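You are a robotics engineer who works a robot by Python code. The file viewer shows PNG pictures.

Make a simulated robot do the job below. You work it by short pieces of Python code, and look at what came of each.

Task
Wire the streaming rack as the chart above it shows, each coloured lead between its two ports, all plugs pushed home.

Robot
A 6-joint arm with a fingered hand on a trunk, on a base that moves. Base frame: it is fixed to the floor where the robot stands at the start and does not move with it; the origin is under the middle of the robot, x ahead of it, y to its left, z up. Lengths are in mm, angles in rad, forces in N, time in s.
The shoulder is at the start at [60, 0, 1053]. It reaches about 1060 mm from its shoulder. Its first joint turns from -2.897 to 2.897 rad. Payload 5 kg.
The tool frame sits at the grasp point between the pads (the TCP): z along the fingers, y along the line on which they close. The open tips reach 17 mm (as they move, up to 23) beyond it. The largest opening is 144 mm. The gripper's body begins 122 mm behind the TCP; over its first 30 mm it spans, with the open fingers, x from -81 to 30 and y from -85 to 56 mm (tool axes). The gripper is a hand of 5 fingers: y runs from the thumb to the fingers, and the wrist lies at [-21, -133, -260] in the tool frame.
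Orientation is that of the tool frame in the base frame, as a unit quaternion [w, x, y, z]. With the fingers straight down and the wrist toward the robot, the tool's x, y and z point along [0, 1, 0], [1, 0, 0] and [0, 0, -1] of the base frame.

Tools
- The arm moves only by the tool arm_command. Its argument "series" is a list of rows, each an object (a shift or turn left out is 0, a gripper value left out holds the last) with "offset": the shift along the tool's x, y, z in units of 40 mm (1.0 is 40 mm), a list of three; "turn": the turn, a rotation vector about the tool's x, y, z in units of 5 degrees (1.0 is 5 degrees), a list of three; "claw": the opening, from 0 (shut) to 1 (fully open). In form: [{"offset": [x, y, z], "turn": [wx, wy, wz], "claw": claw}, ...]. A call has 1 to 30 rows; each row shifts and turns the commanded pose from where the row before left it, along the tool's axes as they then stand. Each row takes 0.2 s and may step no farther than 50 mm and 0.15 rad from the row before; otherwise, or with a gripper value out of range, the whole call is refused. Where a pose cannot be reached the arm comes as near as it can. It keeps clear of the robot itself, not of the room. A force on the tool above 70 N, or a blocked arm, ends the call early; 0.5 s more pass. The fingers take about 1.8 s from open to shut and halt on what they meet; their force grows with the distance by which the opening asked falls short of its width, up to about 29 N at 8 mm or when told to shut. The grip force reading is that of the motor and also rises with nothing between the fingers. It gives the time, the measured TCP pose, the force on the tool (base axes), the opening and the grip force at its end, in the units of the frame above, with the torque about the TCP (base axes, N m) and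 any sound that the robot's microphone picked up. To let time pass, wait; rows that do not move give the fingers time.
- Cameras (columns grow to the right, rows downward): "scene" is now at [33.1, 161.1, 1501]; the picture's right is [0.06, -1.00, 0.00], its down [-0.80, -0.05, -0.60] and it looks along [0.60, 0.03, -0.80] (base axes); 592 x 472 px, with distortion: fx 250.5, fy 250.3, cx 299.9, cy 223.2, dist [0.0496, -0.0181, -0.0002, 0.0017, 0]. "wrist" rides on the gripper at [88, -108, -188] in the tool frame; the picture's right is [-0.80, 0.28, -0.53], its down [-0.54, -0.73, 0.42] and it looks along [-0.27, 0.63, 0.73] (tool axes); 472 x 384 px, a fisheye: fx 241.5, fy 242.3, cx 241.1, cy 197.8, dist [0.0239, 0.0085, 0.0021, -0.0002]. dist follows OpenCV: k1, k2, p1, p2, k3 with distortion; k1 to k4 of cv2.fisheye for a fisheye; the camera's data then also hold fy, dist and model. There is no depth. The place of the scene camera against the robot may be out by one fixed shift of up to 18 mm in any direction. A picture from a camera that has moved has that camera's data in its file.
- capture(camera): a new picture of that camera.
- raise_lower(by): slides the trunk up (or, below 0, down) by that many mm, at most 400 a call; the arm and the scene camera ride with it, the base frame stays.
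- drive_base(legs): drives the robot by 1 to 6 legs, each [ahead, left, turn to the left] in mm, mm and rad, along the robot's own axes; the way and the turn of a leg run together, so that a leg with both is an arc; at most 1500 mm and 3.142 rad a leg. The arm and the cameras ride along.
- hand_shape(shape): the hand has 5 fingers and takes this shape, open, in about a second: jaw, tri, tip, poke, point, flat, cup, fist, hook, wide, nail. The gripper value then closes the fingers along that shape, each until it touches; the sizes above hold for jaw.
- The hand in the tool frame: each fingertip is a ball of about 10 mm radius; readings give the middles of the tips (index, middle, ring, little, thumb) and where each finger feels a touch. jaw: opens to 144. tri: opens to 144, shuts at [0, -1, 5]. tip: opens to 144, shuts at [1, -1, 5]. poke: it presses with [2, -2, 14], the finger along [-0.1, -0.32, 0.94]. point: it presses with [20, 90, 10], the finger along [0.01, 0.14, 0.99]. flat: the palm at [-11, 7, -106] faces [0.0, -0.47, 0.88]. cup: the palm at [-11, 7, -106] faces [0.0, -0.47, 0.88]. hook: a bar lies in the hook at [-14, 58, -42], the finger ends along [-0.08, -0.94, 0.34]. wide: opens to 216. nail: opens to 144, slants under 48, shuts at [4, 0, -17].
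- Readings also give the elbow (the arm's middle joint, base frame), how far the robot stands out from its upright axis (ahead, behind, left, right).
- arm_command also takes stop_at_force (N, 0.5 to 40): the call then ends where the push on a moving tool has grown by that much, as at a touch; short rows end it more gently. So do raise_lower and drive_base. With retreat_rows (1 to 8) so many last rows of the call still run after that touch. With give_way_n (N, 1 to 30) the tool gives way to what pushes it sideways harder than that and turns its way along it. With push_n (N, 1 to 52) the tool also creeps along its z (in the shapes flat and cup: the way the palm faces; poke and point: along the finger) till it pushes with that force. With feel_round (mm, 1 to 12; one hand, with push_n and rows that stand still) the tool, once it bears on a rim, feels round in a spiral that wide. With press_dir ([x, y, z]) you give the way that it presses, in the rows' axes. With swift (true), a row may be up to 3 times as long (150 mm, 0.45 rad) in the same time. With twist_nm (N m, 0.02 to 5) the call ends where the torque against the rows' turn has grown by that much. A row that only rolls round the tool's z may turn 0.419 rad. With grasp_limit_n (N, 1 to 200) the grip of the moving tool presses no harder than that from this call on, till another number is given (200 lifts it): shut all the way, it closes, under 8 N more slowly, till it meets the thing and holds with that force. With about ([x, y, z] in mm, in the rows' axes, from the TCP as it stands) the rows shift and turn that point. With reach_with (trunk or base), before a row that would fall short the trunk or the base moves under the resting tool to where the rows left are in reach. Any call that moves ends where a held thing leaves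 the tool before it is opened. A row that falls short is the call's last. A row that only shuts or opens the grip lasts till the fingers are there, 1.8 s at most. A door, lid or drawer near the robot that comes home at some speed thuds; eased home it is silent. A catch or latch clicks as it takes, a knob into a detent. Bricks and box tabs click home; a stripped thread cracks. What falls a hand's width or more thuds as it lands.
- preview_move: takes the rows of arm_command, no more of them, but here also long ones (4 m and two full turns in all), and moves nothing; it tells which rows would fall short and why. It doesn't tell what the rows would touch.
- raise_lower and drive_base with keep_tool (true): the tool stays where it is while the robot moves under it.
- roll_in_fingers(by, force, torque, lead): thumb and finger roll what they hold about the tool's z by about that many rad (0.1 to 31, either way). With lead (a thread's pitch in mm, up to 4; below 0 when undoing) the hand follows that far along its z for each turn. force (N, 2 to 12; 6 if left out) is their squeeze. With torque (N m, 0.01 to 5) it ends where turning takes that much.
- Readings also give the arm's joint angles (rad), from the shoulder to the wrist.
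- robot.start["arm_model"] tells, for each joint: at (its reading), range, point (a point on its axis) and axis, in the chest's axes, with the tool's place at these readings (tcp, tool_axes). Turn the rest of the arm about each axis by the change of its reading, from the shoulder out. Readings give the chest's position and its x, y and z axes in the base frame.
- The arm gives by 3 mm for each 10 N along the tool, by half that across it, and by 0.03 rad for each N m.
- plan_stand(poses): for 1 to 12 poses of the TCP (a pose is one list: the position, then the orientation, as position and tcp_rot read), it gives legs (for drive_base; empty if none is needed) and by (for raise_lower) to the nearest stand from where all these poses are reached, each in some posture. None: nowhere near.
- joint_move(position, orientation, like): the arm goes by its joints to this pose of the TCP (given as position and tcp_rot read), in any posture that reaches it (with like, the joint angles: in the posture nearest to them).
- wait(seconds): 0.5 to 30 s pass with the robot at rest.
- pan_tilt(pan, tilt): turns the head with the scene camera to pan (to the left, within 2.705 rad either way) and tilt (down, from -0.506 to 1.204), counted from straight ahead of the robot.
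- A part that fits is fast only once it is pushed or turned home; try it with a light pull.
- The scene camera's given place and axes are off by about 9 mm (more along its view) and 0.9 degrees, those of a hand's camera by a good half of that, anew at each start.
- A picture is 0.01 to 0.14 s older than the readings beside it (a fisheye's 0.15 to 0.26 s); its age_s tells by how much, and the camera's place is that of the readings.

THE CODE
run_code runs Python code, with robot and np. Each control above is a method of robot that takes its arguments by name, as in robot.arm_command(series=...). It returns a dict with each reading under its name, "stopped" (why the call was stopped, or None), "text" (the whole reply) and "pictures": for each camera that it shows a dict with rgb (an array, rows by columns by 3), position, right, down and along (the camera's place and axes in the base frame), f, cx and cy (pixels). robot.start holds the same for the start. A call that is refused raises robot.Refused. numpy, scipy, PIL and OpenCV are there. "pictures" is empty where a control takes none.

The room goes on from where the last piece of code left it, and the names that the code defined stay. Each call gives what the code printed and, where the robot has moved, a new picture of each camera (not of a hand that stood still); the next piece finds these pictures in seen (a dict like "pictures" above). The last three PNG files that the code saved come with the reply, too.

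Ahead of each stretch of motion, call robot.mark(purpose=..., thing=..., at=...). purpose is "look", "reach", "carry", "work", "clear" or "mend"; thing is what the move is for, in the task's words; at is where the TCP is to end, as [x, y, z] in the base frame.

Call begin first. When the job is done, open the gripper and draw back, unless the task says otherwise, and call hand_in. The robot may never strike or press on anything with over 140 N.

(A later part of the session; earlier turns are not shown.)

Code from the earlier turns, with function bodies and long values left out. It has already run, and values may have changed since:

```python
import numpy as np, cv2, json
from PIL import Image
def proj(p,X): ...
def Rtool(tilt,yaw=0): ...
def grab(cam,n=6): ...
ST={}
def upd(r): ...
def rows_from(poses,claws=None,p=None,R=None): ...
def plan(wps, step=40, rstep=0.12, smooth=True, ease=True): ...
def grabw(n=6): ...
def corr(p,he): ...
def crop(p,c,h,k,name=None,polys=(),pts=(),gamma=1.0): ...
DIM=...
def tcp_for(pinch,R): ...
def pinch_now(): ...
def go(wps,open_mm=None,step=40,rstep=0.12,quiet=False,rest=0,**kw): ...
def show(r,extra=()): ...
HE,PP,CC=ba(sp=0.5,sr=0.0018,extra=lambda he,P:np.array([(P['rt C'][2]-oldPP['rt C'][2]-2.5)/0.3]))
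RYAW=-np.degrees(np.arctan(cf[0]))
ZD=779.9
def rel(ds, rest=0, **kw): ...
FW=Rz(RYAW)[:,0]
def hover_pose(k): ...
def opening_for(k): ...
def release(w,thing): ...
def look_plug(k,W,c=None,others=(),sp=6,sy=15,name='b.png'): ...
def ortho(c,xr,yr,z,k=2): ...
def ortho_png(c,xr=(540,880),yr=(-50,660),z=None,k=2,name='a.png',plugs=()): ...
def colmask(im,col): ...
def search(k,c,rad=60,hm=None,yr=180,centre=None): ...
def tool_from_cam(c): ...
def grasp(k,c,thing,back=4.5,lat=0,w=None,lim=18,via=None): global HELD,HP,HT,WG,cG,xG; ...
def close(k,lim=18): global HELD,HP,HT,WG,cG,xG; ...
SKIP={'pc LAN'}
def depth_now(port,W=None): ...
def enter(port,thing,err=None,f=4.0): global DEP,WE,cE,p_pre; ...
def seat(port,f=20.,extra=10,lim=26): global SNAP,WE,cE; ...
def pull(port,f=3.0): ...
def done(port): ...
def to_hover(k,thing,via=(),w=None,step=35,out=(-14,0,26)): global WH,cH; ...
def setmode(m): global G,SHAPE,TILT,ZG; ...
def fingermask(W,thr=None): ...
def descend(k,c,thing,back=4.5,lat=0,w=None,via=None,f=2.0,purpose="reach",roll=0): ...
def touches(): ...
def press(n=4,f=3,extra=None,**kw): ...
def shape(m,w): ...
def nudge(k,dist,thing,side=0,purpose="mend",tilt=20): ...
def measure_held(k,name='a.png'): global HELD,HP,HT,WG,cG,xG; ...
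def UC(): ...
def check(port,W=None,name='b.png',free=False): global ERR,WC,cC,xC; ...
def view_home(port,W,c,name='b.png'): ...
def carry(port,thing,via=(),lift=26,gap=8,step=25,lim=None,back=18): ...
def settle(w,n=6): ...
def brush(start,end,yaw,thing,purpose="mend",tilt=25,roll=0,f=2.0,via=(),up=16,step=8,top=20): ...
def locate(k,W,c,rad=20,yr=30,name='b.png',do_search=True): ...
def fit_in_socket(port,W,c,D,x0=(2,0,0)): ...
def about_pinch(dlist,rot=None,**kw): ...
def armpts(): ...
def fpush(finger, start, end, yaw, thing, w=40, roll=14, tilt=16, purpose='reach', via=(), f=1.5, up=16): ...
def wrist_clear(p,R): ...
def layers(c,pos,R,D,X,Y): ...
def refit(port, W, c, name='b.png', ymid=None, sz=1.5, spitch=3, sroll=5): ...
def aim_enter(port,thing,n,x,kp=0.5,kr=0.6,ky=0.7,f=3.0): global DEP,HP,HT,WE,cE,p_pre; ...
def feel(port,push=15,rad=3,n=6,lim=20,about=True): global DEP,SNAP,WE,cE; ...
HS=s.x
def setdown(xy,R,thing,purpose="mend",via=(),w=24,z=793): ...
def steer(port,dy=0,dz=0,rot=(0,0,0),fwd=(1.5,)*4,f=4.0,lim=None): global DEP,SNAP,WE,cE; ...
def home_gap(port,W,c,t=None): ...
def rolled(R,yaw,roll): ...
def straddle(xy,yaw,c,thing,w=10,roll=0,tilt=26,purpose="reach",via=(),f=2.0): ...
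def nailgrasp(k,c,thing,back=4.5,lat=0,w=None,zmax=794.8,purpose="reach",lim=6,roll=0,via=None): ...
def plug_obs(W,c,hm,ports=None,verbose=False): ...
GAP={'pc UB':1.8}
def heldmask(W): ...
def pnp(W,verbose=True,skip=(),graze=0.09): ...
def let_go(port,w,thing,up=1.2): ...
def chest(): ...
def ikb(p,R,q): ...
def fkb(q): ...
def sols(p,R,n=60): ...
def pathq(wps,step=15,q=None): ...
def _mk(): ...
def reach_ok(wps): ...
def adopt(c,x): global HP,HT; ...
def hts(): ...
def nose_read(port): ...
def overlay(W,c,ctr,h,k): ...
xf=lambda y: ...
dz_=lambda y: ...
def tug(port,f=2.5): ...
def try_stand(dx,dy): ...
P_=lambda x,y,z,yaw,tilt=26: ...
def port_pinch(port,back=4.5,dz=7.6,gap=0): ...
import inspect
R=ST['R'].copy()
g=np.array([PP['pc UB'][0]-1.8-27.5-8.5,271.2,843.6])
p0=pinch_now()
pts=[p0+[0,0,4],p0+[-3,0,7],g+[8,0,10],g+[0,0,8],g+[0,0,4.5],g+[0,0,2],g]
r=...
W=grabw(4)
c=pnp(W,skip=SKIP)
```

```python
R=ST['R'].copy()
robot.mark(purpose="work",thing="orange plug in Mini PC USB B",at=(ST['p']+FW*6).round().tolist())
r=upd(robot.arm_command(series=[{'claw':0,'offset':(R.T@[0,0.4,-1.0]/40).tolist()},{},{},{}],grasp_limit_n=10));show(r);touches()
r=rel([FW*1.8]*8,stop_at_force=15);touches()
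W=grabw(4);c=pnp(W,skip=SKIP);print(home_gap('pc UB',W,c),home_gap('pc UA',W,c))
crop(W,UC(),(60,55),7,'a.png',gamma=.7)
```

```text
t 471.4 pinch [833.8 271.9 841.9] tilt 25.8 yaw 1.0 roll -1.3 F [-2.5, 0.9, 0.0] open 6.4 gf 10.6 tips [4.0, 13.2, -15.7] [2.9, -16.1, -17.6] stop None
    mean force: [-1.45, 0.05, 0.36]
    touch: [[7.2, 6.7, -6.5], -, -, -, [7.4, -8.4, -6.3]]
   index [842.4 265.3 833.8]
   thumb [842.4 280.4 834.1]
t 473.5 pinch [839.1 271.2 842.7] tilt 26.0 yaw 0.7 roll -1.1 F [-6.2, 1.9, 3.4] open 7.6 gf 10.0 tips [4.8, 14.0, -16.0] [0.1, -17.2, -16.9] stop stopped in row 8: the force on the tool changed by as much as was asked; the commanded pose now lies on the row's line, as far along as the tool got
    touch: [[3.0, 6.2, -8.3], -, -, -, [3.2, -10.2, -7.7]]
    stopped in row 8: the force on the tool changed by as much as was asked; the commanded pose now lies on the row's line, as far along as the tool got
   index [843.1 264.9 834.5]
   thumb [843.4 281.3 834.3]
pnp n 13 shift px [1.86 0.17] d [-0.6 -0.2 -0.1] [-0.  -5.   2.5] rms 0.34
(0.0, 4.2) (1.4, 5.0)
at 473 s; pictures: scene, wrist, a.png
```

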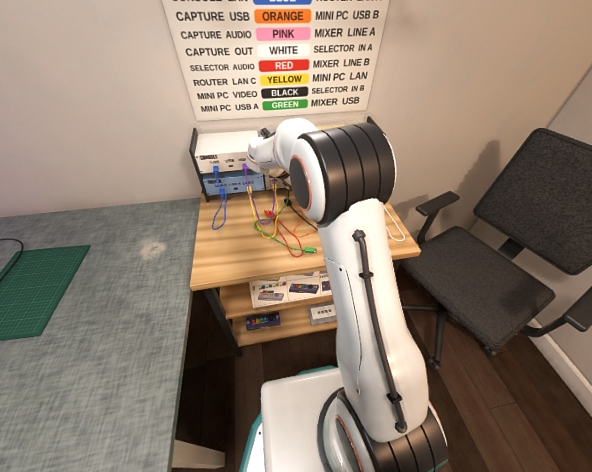

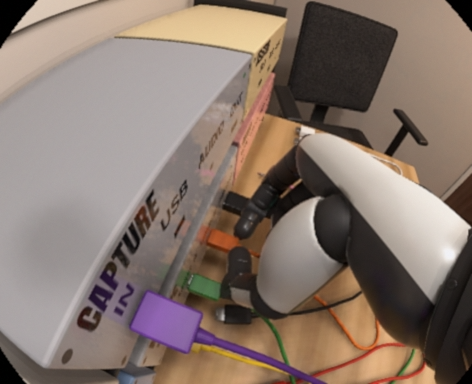

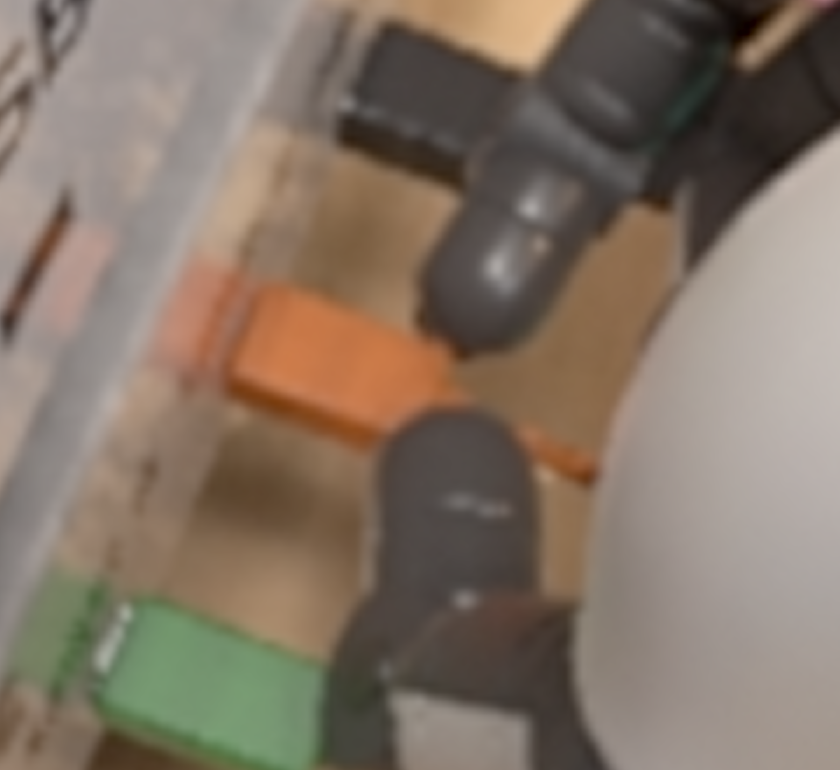

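```python
GAP['pc UB']=0
W=grabw(8);c=pnp(W,'v',skip=SKIP)
for p in ['pc UB','pc UA','pc VID','cap IN']: print(p,home_gap(p,W,c))
ims=[]
for p in ['pc UB','pc UA']:
    u=proj(c,PP[p]-FW*8) if 'proj' in globals() else None
    ims.append(crop(W,np.ravel(u),(18,18),18,gamma=.8))
Image.fromarray(np.hstack(ims)).save('a.png')
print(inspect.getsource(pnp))
```

```text
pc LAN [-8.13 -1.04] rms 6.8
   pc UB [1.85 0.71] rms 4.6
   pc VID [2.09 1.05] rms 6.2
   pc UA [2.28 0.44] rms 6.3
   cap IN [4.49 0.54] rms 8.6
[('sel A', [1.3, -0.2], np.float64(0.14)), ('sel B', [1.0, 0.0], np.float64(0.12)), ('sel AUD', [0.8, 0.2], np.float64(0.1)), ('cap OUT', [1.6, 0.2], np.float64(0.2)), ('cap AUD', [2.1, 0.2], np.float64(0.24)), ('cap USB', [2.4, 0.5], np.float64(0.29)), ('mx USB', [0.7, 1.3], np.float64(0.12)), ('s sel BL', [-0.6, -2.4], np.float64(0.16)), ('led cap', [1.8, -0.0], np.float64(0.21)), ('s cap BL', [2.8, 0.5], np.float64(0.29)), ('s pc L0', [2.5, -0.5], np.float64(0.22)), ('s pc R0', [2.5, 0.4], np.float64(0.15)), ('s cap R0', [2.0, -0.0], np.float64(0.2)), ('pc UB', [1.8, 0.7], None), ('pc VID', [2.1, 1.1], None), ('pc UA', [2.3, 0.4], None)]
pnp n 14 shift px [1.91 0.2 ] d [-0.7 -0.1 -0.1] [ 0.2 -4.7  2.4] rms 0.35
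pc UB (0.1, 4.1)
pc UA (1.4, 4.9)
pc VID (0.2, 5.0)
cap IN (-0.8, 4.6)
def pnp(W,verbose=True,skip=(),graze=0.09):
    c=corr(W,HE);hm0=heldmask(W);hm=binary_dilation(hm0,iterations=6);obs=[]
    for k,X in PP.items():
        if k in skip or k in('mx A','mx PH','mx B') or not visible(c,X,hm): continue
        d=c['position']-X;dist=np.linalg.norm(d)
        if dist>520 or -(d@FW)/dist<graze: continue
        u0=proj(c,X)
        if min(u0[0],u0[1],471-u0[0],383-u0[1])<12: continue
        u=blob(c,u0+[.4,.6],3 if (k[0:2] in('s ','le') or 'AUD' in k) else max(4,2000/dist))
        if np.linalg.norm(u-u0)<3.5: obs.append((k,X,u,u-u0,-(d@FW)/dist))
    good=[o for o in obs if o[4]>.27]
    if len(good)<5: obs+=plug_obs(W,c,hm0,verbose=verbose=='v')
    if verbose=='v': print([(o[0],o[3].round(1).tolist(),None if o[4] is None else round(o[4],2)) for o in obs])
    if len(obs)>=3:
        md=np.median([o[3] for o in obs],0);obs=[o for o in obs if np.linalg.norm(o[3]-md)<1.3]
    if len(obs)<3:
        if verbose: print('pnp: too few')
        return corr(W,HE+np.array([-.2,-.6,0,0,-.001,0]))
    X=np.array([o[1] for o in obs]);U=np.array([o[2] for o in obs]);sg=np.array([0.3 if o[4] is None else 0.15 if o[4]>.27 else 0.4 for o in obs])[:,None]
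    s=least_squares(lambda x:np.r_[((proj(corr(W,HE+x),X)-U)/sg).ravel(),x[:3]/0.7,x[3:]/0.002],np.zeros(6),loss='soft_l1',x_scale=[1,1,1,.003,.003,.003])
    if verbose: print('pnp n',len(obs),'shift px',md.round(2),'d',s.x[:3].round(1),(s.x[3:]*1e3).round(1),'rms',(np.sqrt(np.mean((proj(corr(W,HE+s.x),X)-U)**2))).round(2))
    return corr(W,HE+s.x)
at 473 s; pictures: a.png
```

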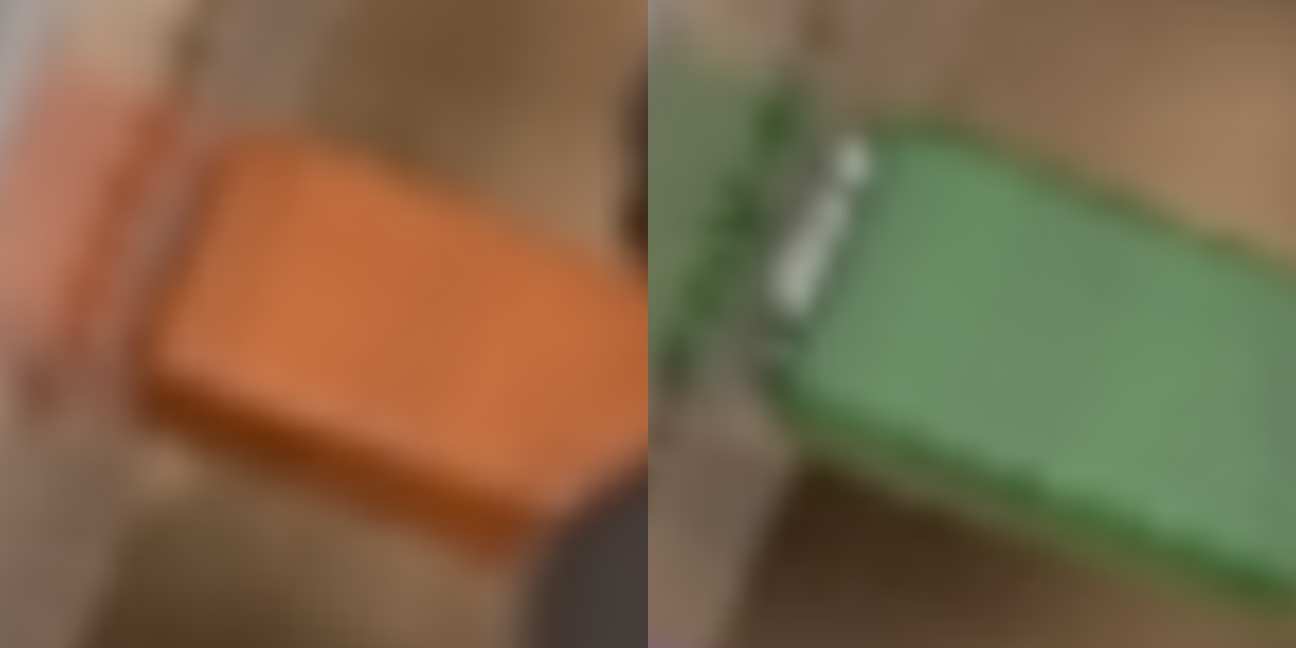

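```python
GAP['pc UA']=1.3
print(DIM['lan'])
R=ST['R'].copy()
robot.mark(purpose="clear",thing="orange plug in Mini PC USB B",at=(ST['p']+[-5,0,12]).round().tolist())
r=upd(robot.arm_command(series=[{'claw':15/144,'offset':(R.T@[-3.0,0,0.5]/40).tolist()},{},{}],grasp_limit_n=10));show(r)
R2=rolled(Rtool(26,RYAW),RYAW,3.0)
g=np.array([PP['pc UA'][0]-1.3-27.5-9.0,319.3,842.3]);p0=pinch_now()
robot.mark(purpose="reach",thing="green plug in Mini PC USB A",at=tcp_for(g,R2).round().tolist())
wps=[(tcp_for(p0+[-3,0,13],R),R),(tcp_for(g+[-1,-12,16],R2),R2),(tcp_for(g+[0,0,13],R2),R2)]
assert reach_ok(wps)
poses=plan(wps,10,.1);p1=poses[-1][0];poses+=[(p1-[0,0,d],R2) for d in (4,7.5,10,12,13)]
r=upd(robot.arm_command(series=rows_from(poses),stop_at_force=3.5));show(r);touches()
W=grabw(4);c=pnp(W,skip=SKIP);print([(p,home_gap(p,W,c)) for p in ['pc UB','pc UA','pc VID']])
crop(W,UC(),(60,55),7,'a.png',gamma=.7)
```

```text
{'L': 28, 'W': 14.6, 'H': 11.5, 'l': 10.5, 'w': 12, 'h': 8, 'lr': 8, 'dr': 6.5}
t 474.5 pinch [836.7 270.  841.4] tilt 25.9 yaw 0.6 roll -1.3 F [0.7, 0.1, -0.6] open 13.7 gf 0.1 tips [4.0, 16.6, -15.7] [0.4, -20.3, -17.6] stop None
    mean force: [-0.22, 0.08, 0.77]
ik err 0.0 margins [2.58 1.54 0.96 1.65 1.69 0.85] end [-0.28  0.52  0.    1.57 -1.18  1.17  2.14]
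t 478.2 pinch [833.2 321.  843.2] tilt 26.1 yaw 1.2 roll -3.0 F [-0.3, -0.1, -0.8] open 15.6 gf 0.1 tips [3.0, 17.5, -15.3] [3.0, -18.7, -17.0] stop None
pnp n 13 shift px [1.89 0.53] d [-1.3 -0.1  0.1] [ 1.3 -1.5  0.1] rms 0.27
[('pc UB', (1.1, 4.0)), ('pc UA', (-8.6, 8.3)), ('pc VID', (0.5, 5.6))]
at 478 s; pictures: scene, wrist, a.png
```

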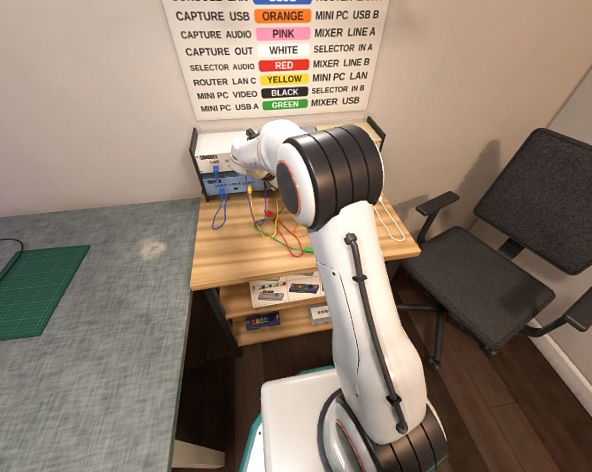

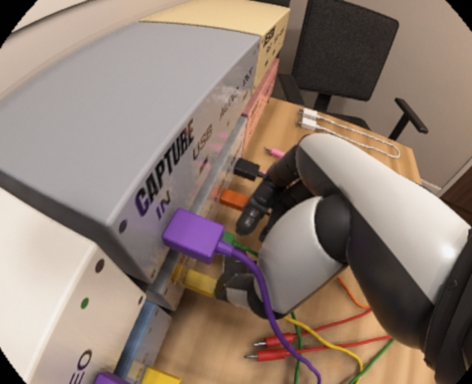

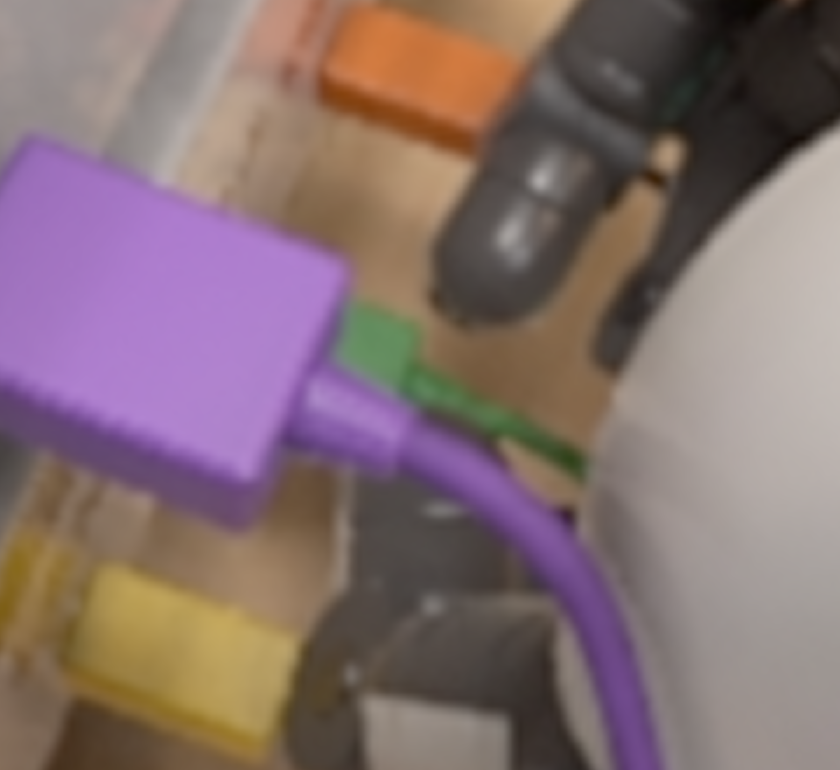

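```python
R=ST['R'].copy()
robot.mark(purpose="work",thing="green plug in Mini PC USB A",at=(ST['p']+FW*6).round().tolist())
r=upd(robot.arm_command(series=[{'offset':(R.T@[-2.5,-0.6,-1.2]/40).tolist()},{'claw':0},{},{}],grasp_limit_n=14));show(r);touches()
for i in range(2):
    r=rel([FW*1.8]*8,stop_at_force=20 if i==0 else 16,grasp_limit_n=22);touches()
    if r['stopped']: break
W=grabw(4);c=pnp(W,skip=SKIP);print([(p,home_gap(p,W,c)) for p in ['pc UB','pc VID','pc LAN']])
crop(W,UC(),(60,55),7,'a.png',gamma=.7)
```

```text
t 480.2 pinch [830.9 318.4 841.4] tilt 26.1 yaw 1.1 roll -2.8 F [-0.7, 0.5, 1.1] open 3.3 gf 13.9 tips [4.4, 11.2, -14.2] [3.3, -15.2, -17.6] stop None
    mean force: [-0.51, 0.33, 0.57]
    touch: [[8.4, 7.0, -4.5], -, -, -, [8.8, -9.0, -6.3]]
   index [841.5 311.7 831.9]
   thumb [840.8 327.6 834.5]
t 482.4 pinch [835.4 319.3 842.6] tilt 26.1 yaw 1.3 roll -2.9 F [-5.6, -0.5, 2.5] open 2.2 gf 22.2 tips [5.2, 12.7, -14.5] [-1.2, -15.9, -16.1] stop stopped in row 8: the force on the tool changed by as much as was asked; the commanded pose now lies on the row's line, as far along as the tool got
    touch: [[3.6, 6.6, -7.4], -, -, -, [3.7, -9.8, -4.4]]
    stopped in row 8: the force on the tool changed by as much as was asked; the commanded pose now lies on the row's line, as far along as the tool got
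   index [840.4 313.  833.6]
   thumb [841.5 329.5 831.8]
pnp n 9 shift px [0.41 0.89] d [-0.3 -0.3  0.8] [ 1.5 -1.5  1.5] rms 0.4
[('pc UB', (0.8, 4.1)), ('pc VID', (0.2, 6.3)), ('pc LAN', (-0.6, 7.7))]
at 483 s; pictures: scene, wrist, a.png
```

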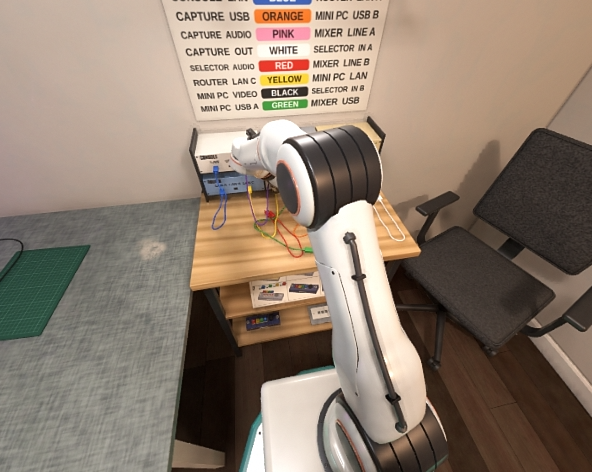

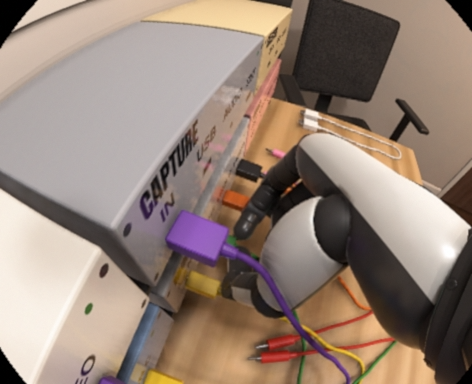

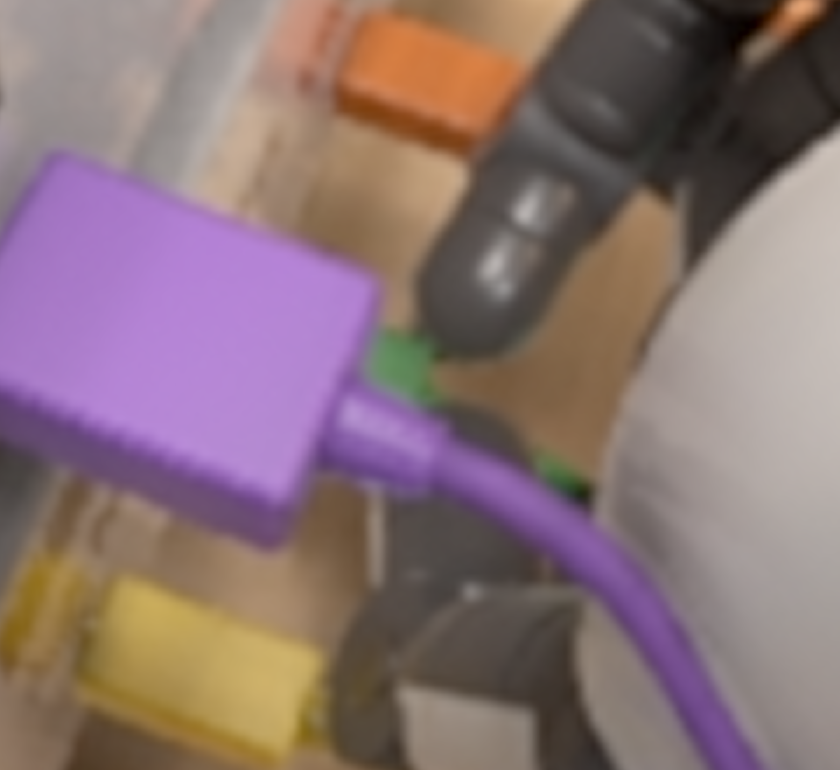

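```python
GAP['pc UA']=0.9;GAP['pc UB']=0.9
R=ST['R'].copy()
robot.mark(purpose="clear",thing="green plug in Mini PC USB A",at=(ST['p']+[-10,-10,25]).round().tolist())
r=upd(robot.arm_command(series=[{'claw':15/144,'offset':(R.T@[-3.0,0,0.5]/40).tolist()},{},{}],grasp_limit_n=10));show(r)
p0=pinch_now()
tgt=P_(688,254,822,30)
wps=[(tcp_for(p0+[-3,0,15],R),R),P_(815,290,872,5),P_(750,268,865,20),tgt]
assert reach_ok(wps)
robot.mark(purpose="reach",thing="black lead",at=tgt[0].round().tolist())
go(wps,step=28,rest=3)
WH=grabw(4);cH=pnp(WH,skip=SKIP)
ortho_png(cH,xr=(560,880),yr=(60,440),z=ZD+2,k=3,name='a.png')
S=grab('scene',4);ortho_png(corr(S,HS),k=2,z=ZD+2,name='b.png')
```

```text
t 483.8 pinch [833.2 319.6 841.6] tilt 26.1 yaw 1.3 roll -2.9 F [0.7, 0.1, -0.3] open 16.2 gf 0.0 tips [4.3, 18.8, -15.2] [3.1, -19.2, -17.1] stop None
    mean force: [-0.17, -0.27, 0.12]
ik err 0.0 margins [2.59 1.54 0.24 1.34 1.71 0.59] end [-0.07  0.07  0.    2.32 -1.53  0.47  2.41]
t 487.1 pinch [689.2 255.2 821.2] tilt 26.0 yaw 30.0 roll 0.0 F [-0.1, -0.3, -0.8] open 15.9 gf 0.1 tips [3.7, 17.4, -15.6] [3.1, -18.8, -17.6] stop None
    mean force: [-0.17, 0.24, 0.23]
pnp n 17 shift px [ 0.17 -0.11] d [-0.5 -0.3  0.3] [-0.8  0.4 -0.1] rms 0.15
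at 487 s; pictures: scene, wrist, a.png, b.png
```

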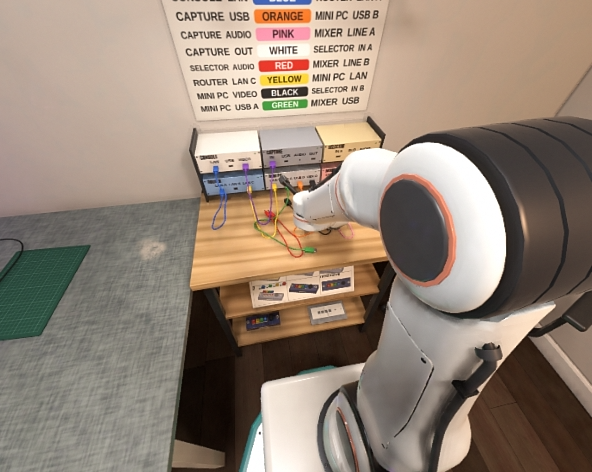

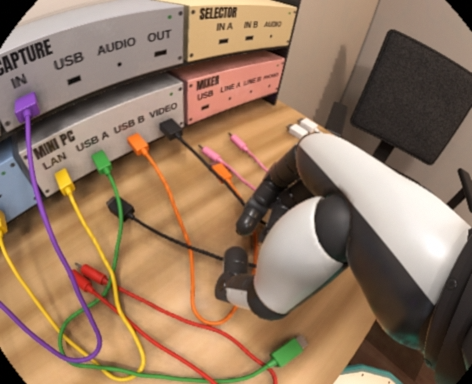

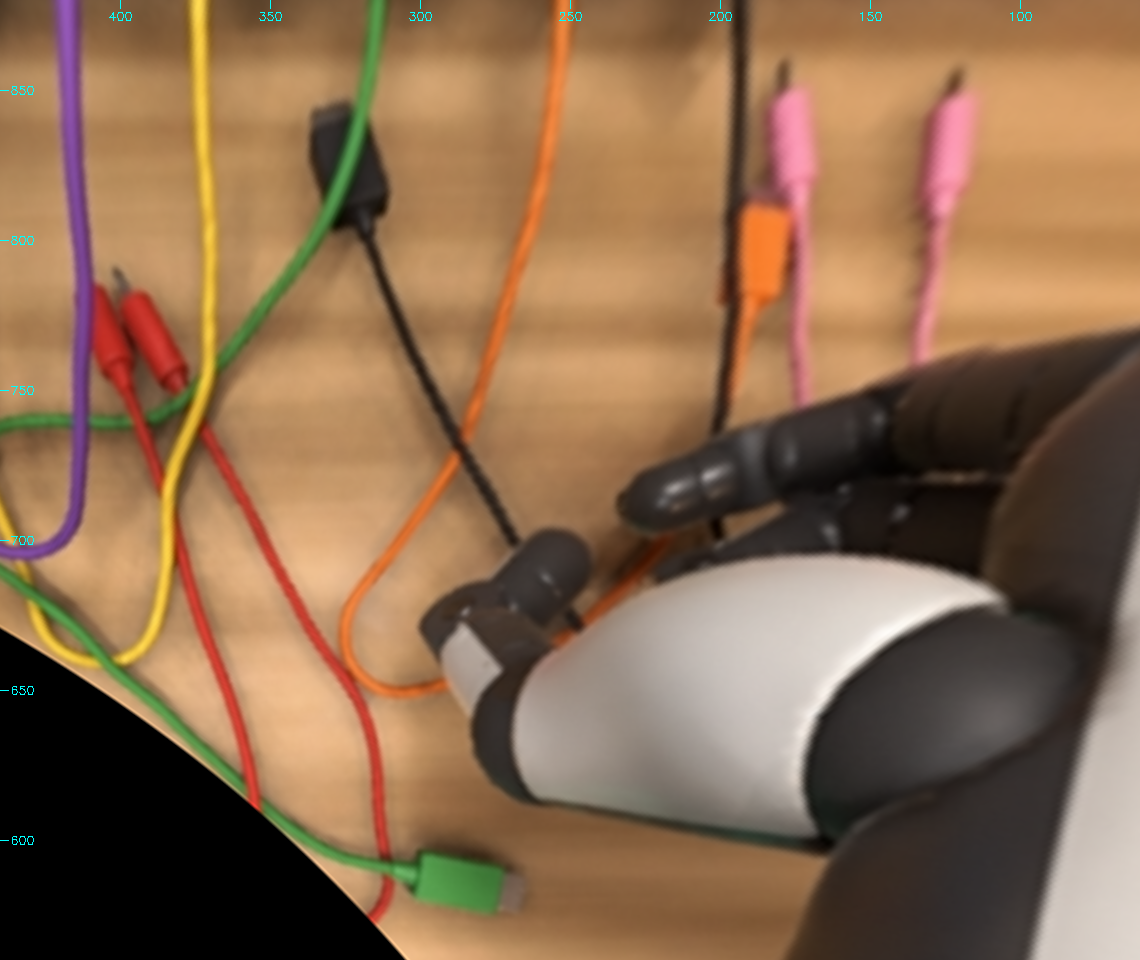

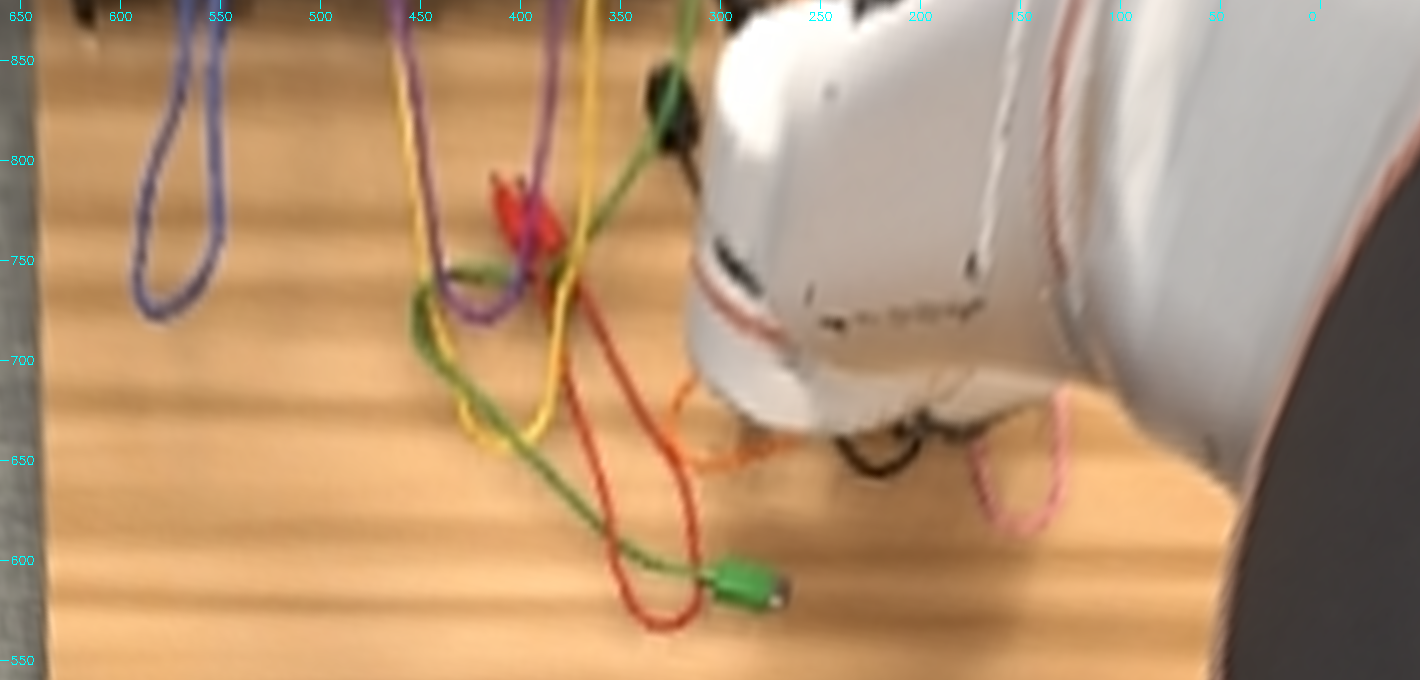

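```python
def lift_pt(c,xy,z0,z1):
    p=np.r_[xy,z0];o=np.array(c['position']);return p+(o-p)*(z1-z0)/(o[2]-z0)
q=lift_pt(cH,(703,270.0),ZD+2,ZD+4.5);print(q)
straddle(q[:2],33,cH,"black lead",w=13,roll=1,f=2.8)
r=press(5,f=3.5,extra={'claw':0},grasp_limit_n=6);touches();print(hts())
W=grabw(3);crop(W,UC(),(60,55),7,'a.png',gamma=.7)
```

```text
[702.21772233 270.82774628 784.4       ]
ik err 0.0 margins [2.78 1.64 0.27 1.2  2.44 0.44] end [-0.08  0.17  0.    2.29 -1.67  0.42  2.56]
t 490.1 pinch [702.2 269.5 793.4] tilt 26.0 yaw 33.0 roll -1.0 F [-0.5, 0.3, 0.1] open 13.2 gf 0.1 tips [3.5, 17.5, -15.9] [3.0, -18.2, -17.7] stop stopped in row 10: the force on the tool changed by as much as was asked; the commanded pose now lies on the row's line, as far along as the tool got
    stopped in row 10: the force on the tool changed by as much as was asked; the commanded pose now lies on the row's line, as far along as the tool got
t 492.4 pinch [701.8 269.8 793.5] tilt 26.1 yaw 33.0 roll -1.0 F [0.0, 0.0, 2.8] open 0.0 gf 5.9 tips [5.1, 7.6, -15.5] [2.5, -12.2, -16.4] stop None
    mean force: [-0.39, -0.02, 3.36]
    torque: [0.02, 0.01, 0.01]
    touch: [-, -, -, -, [-2.0, -3.2, -5.9]]
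   thumb [700.5 272.7 781.1]
[None, np.float64(4.4)]
at 492 s; pictures: scene, wrist, a.png
```

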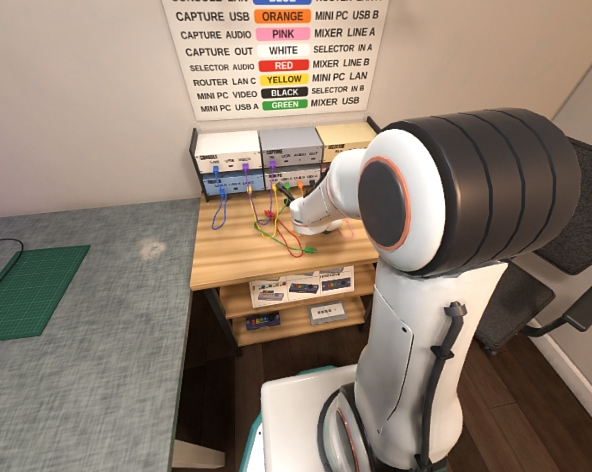

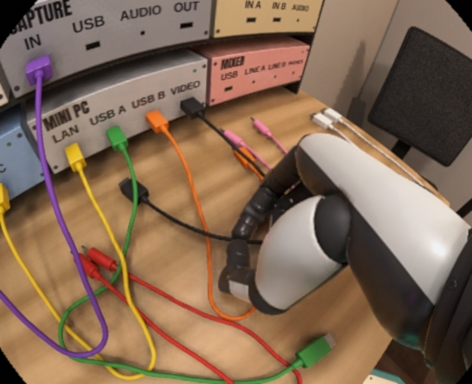

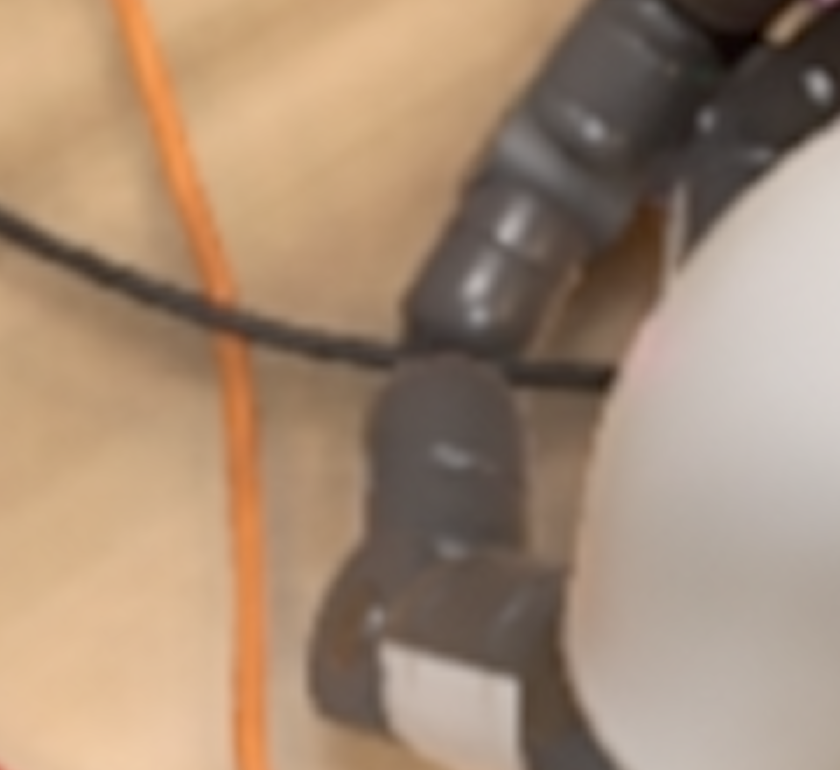

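```python
wps=[P_(700,268,803,33),P_(690,258,822,30),P_(672,240,860,15)]
robot.mark(purpose="carry",thing="black lead",at=P_(585,175,800,-80)[0].round().tolist())
assert reach_ok(wps)
go(wps,step=14,rest=1);touches()
```

```text
ik err 0.0 margins [2.71 1.48 0.26 1.31 2.08 0.56] end [-0.16  0.01  0.    2.27 -1.32  0.79  2.27]
t 494.5 pinch [671.4 241.1 857.9] tilt 25.9 yaw 15.3 roll -0.4 F [-0.1, 0.6, -0.4] open 0.0 gf 2.7 tips [5.3, 8.6, -15.0] [2.5, -12.2, -16.4] stop None
at 494 s; pictures: scene, wrist
```

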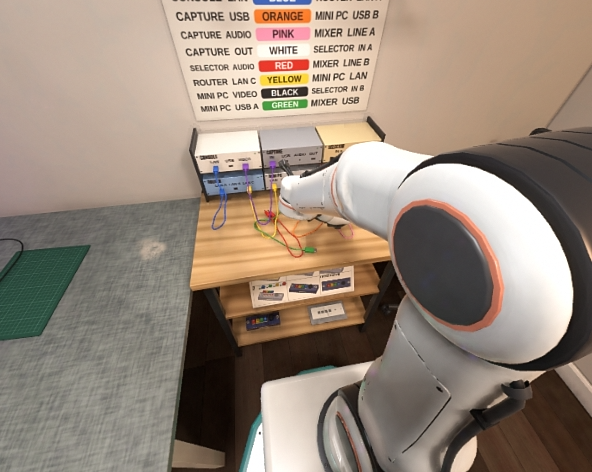

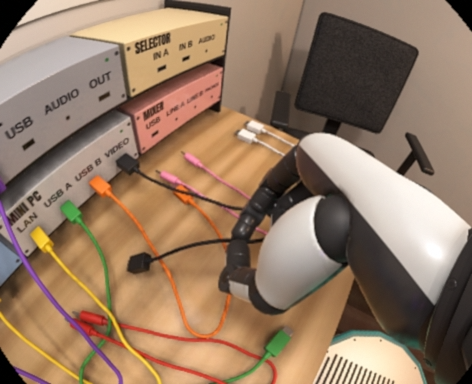

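```python
wps=[P_(655,228,900,2),P_(630,205,915,-30),P_(612,180,905,-60)]
assert reach_ok(wps+[P_(598,165,850,-78),P_(585,175,800,-80)])
go(wps,step=20,rest=2);touches()
W=grabw(3);Image.fromarray(W['rgb'].astype(np.uint8)).resize((944,768),Image.LANCZOS).save('a.png')
```

```text
ik err 0.0 margins [2.62 1.46 0.32 1.58 0.86 0.25] end [-0.08  0.54  0.    1.72 -1.02  1.89  2.76]
t 498.0 pinch [612.3 180.2 904.5] tilt 26.4 yaw -60.1 roll 0.1 F [0.4, 0.6, 0.0] open 0.0 gf 3.4 tips [5.3, 8.6, -15.0] [2.5, -12.2, -16.4] stop None
    mean force: [-0.02, 0.21, -0.61]
at 498 s; pictures: scene, wrist, a.png
```

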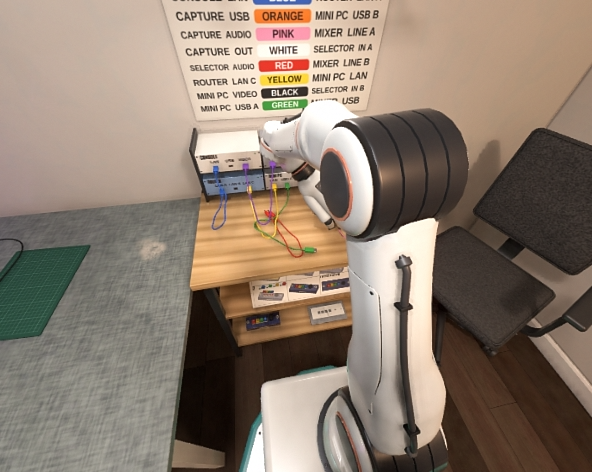

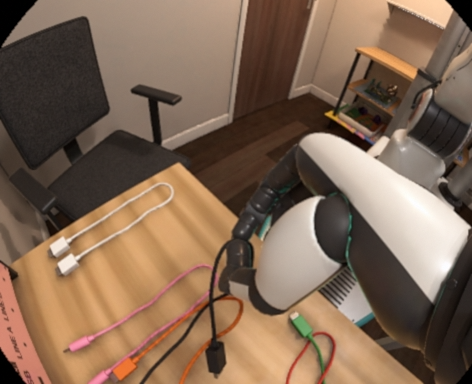

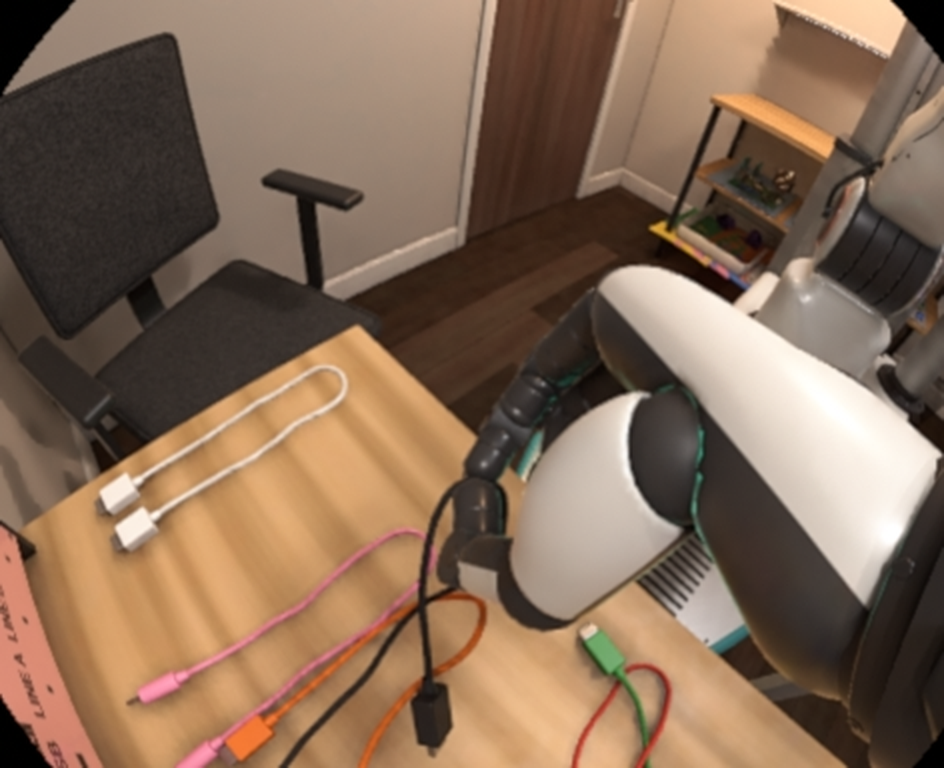

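```python
c=corr(W,HE)
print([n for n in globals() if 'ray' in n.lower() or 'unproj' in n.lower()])
def pixray(c,u):
    from scipy.optimize import least_squares
    o=np.array(c['position']);A=np.array([c['right'],c['down'],c['along']]).T
    s=least_squares(lambda x:np.ravel(proj(c,o+A@np.r_[x,1.]*200))-u,[(u[0]-241)/241,(u[1]-198)/241])
    d=A@np.r_[s.x,1.];return o,d/np.linalg.norm(d)
o,d=pixray(c,np.array([216.,357.]));print(o.round(),d.round(2))
for t in range(140,330,20):
    p=o+d*t;print(t,p.round(),np.linalg.norm(p-pinch_now()).round())
ortho_png(c,xr=(530,880),yr=(-50,400),z=ZD+2,k=2.5,name='a.png')
S=grab('scene',4);crop(S,(325,225),(60,45),8,'b.png')
```

```text
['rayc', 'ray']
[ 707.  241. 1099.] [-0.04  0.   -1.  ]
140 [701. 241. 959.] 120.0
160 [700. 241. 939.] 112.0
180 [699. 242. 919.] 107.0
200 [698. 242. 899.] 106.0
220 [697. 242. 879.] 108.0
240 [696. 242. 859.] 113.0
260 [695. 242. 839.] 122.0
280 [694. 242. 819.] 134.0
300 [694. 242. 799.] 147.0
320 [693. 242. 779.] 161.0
at 498 s; pictures: a.png, b.png
```

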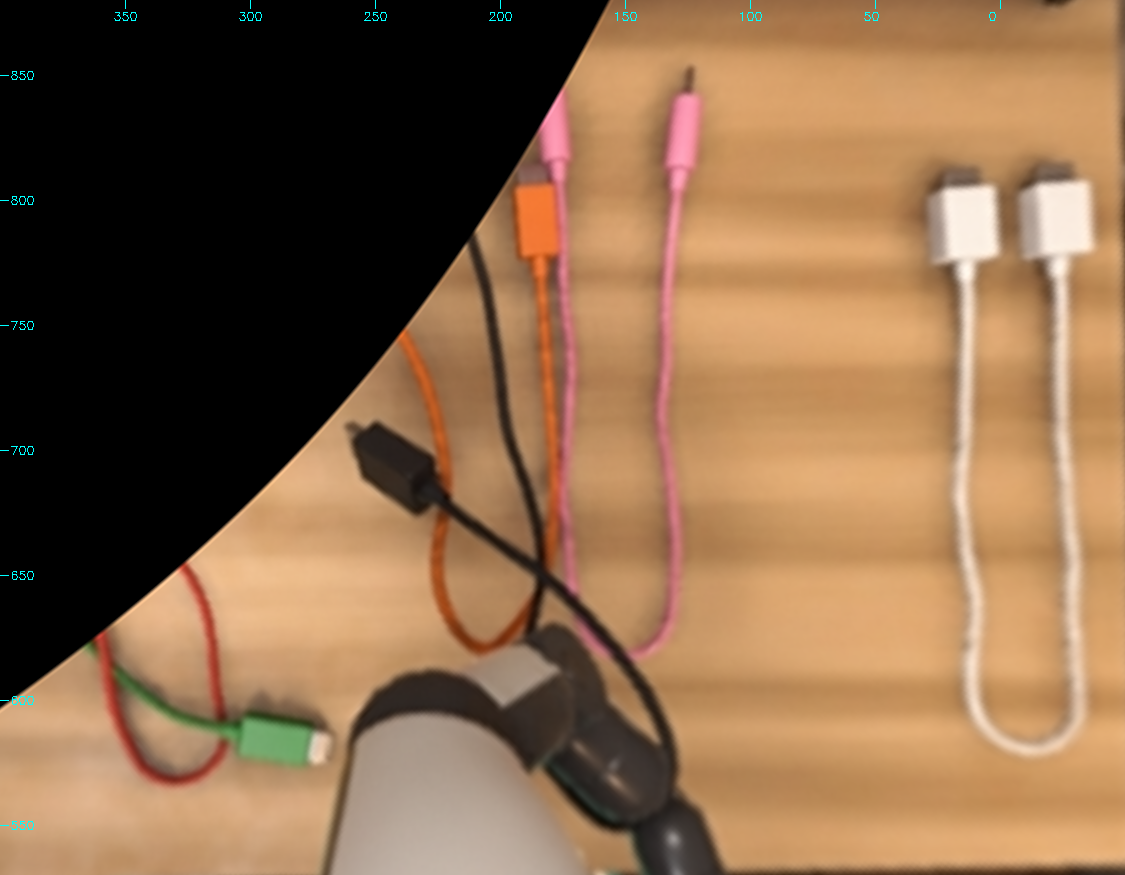

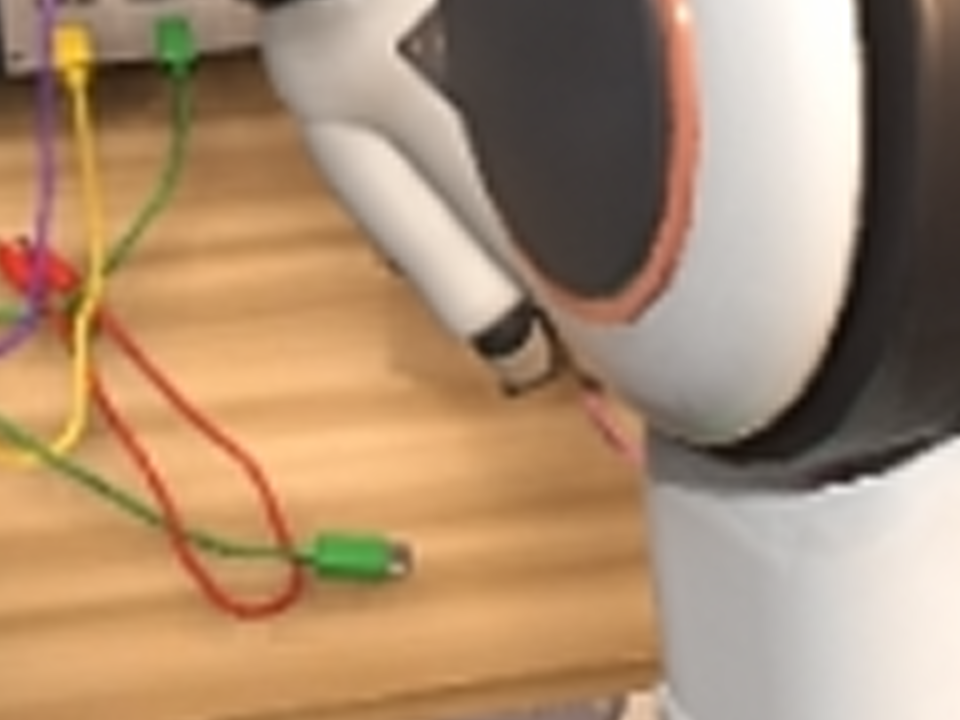

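```python
robot.mark(purpose="carry",thing="black lead",at=P_(572,88,800,-10)[0].round().tolist())
wps=[P_(655,200,950,-40),P_(685,190,985,-25),P_(712,80,978,-10)]
assert reach_ok(wps+[P_(660,75,900,-10),P_(572,88,797,-10)])
go(wps,step=22,rest=3);touches()
W=grabw(3);Image.fromarray(W['rgb'].astype(np.uint8)).resize((944,768),Image.LANCZOS).save('a.png')
```

```text
ik err 0.0 margins [2.66 1.49 0.11 1.38 0.92 0.39] end [ 0.11  0.03  0.    2.45 -1.48  0.83  2.61]
t 501.5 pinch [713.   80.8 979. ] tilt 25.9 yaw -10.6 roll -0.1 F [0.4, 0.1, 0.2] open 0.0 gf 3.1 tips [5.3, 8.6, -15.0] [2.5, -12.2, -16.4] stop None
    mean force: [0.3, 0.13, 0.12]
at 501 s; pictures: scene, wrist, a.png
```

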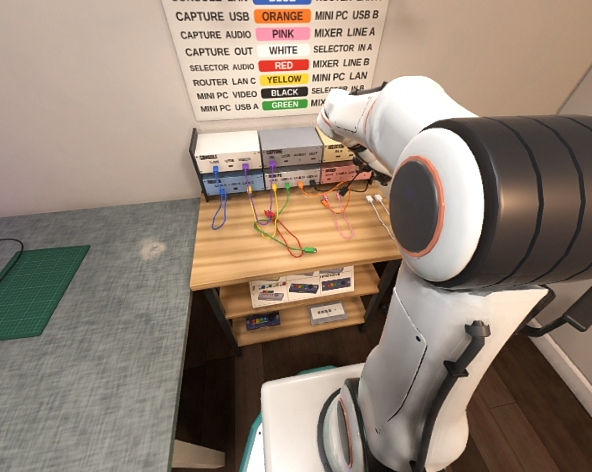

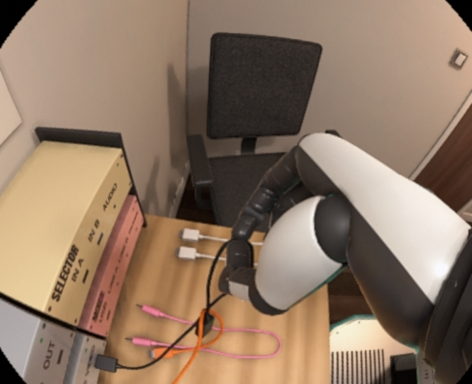

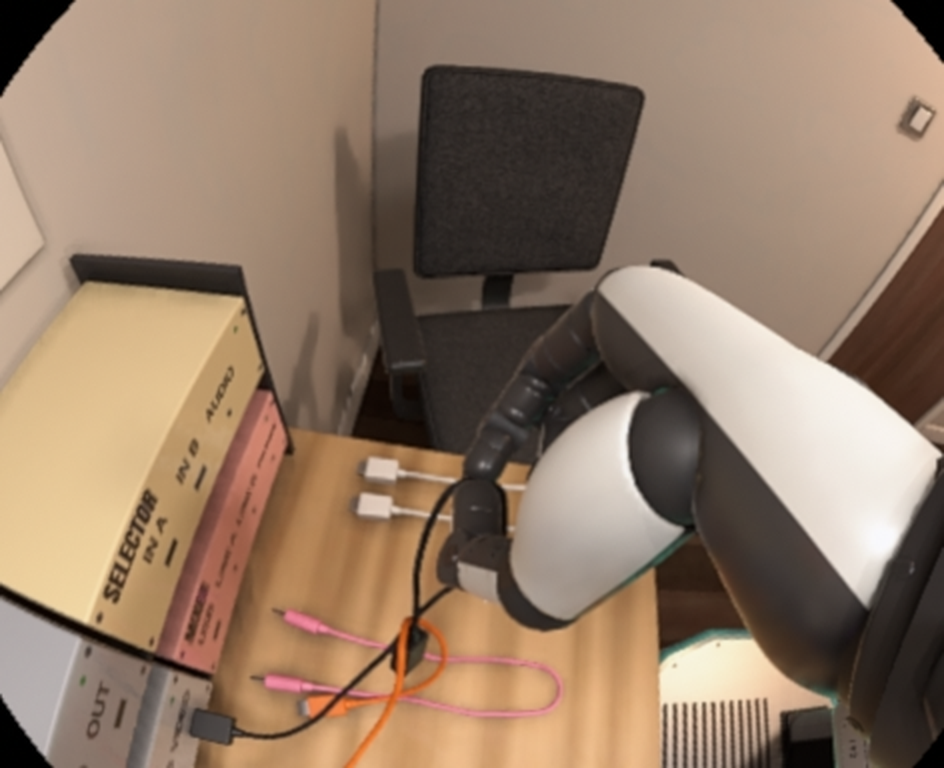

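```python
W=grabw(6);crop(W,(190,325),(75,58),8,'a.png',gamma=.8)
S=grab('scene',6);crop(S,(335,200),(55,42),11,'b.png')
cS=corr(S,HS);cW=pnp(W,skip=SKIP)
```

```text
pnp n 12 shift px [0.5  0.31] d [-0.6 -0.2  1.3] [-1.1 -2.7 -0.3] rms 0.09
at 501 s; pictures: a.png, b.png
```

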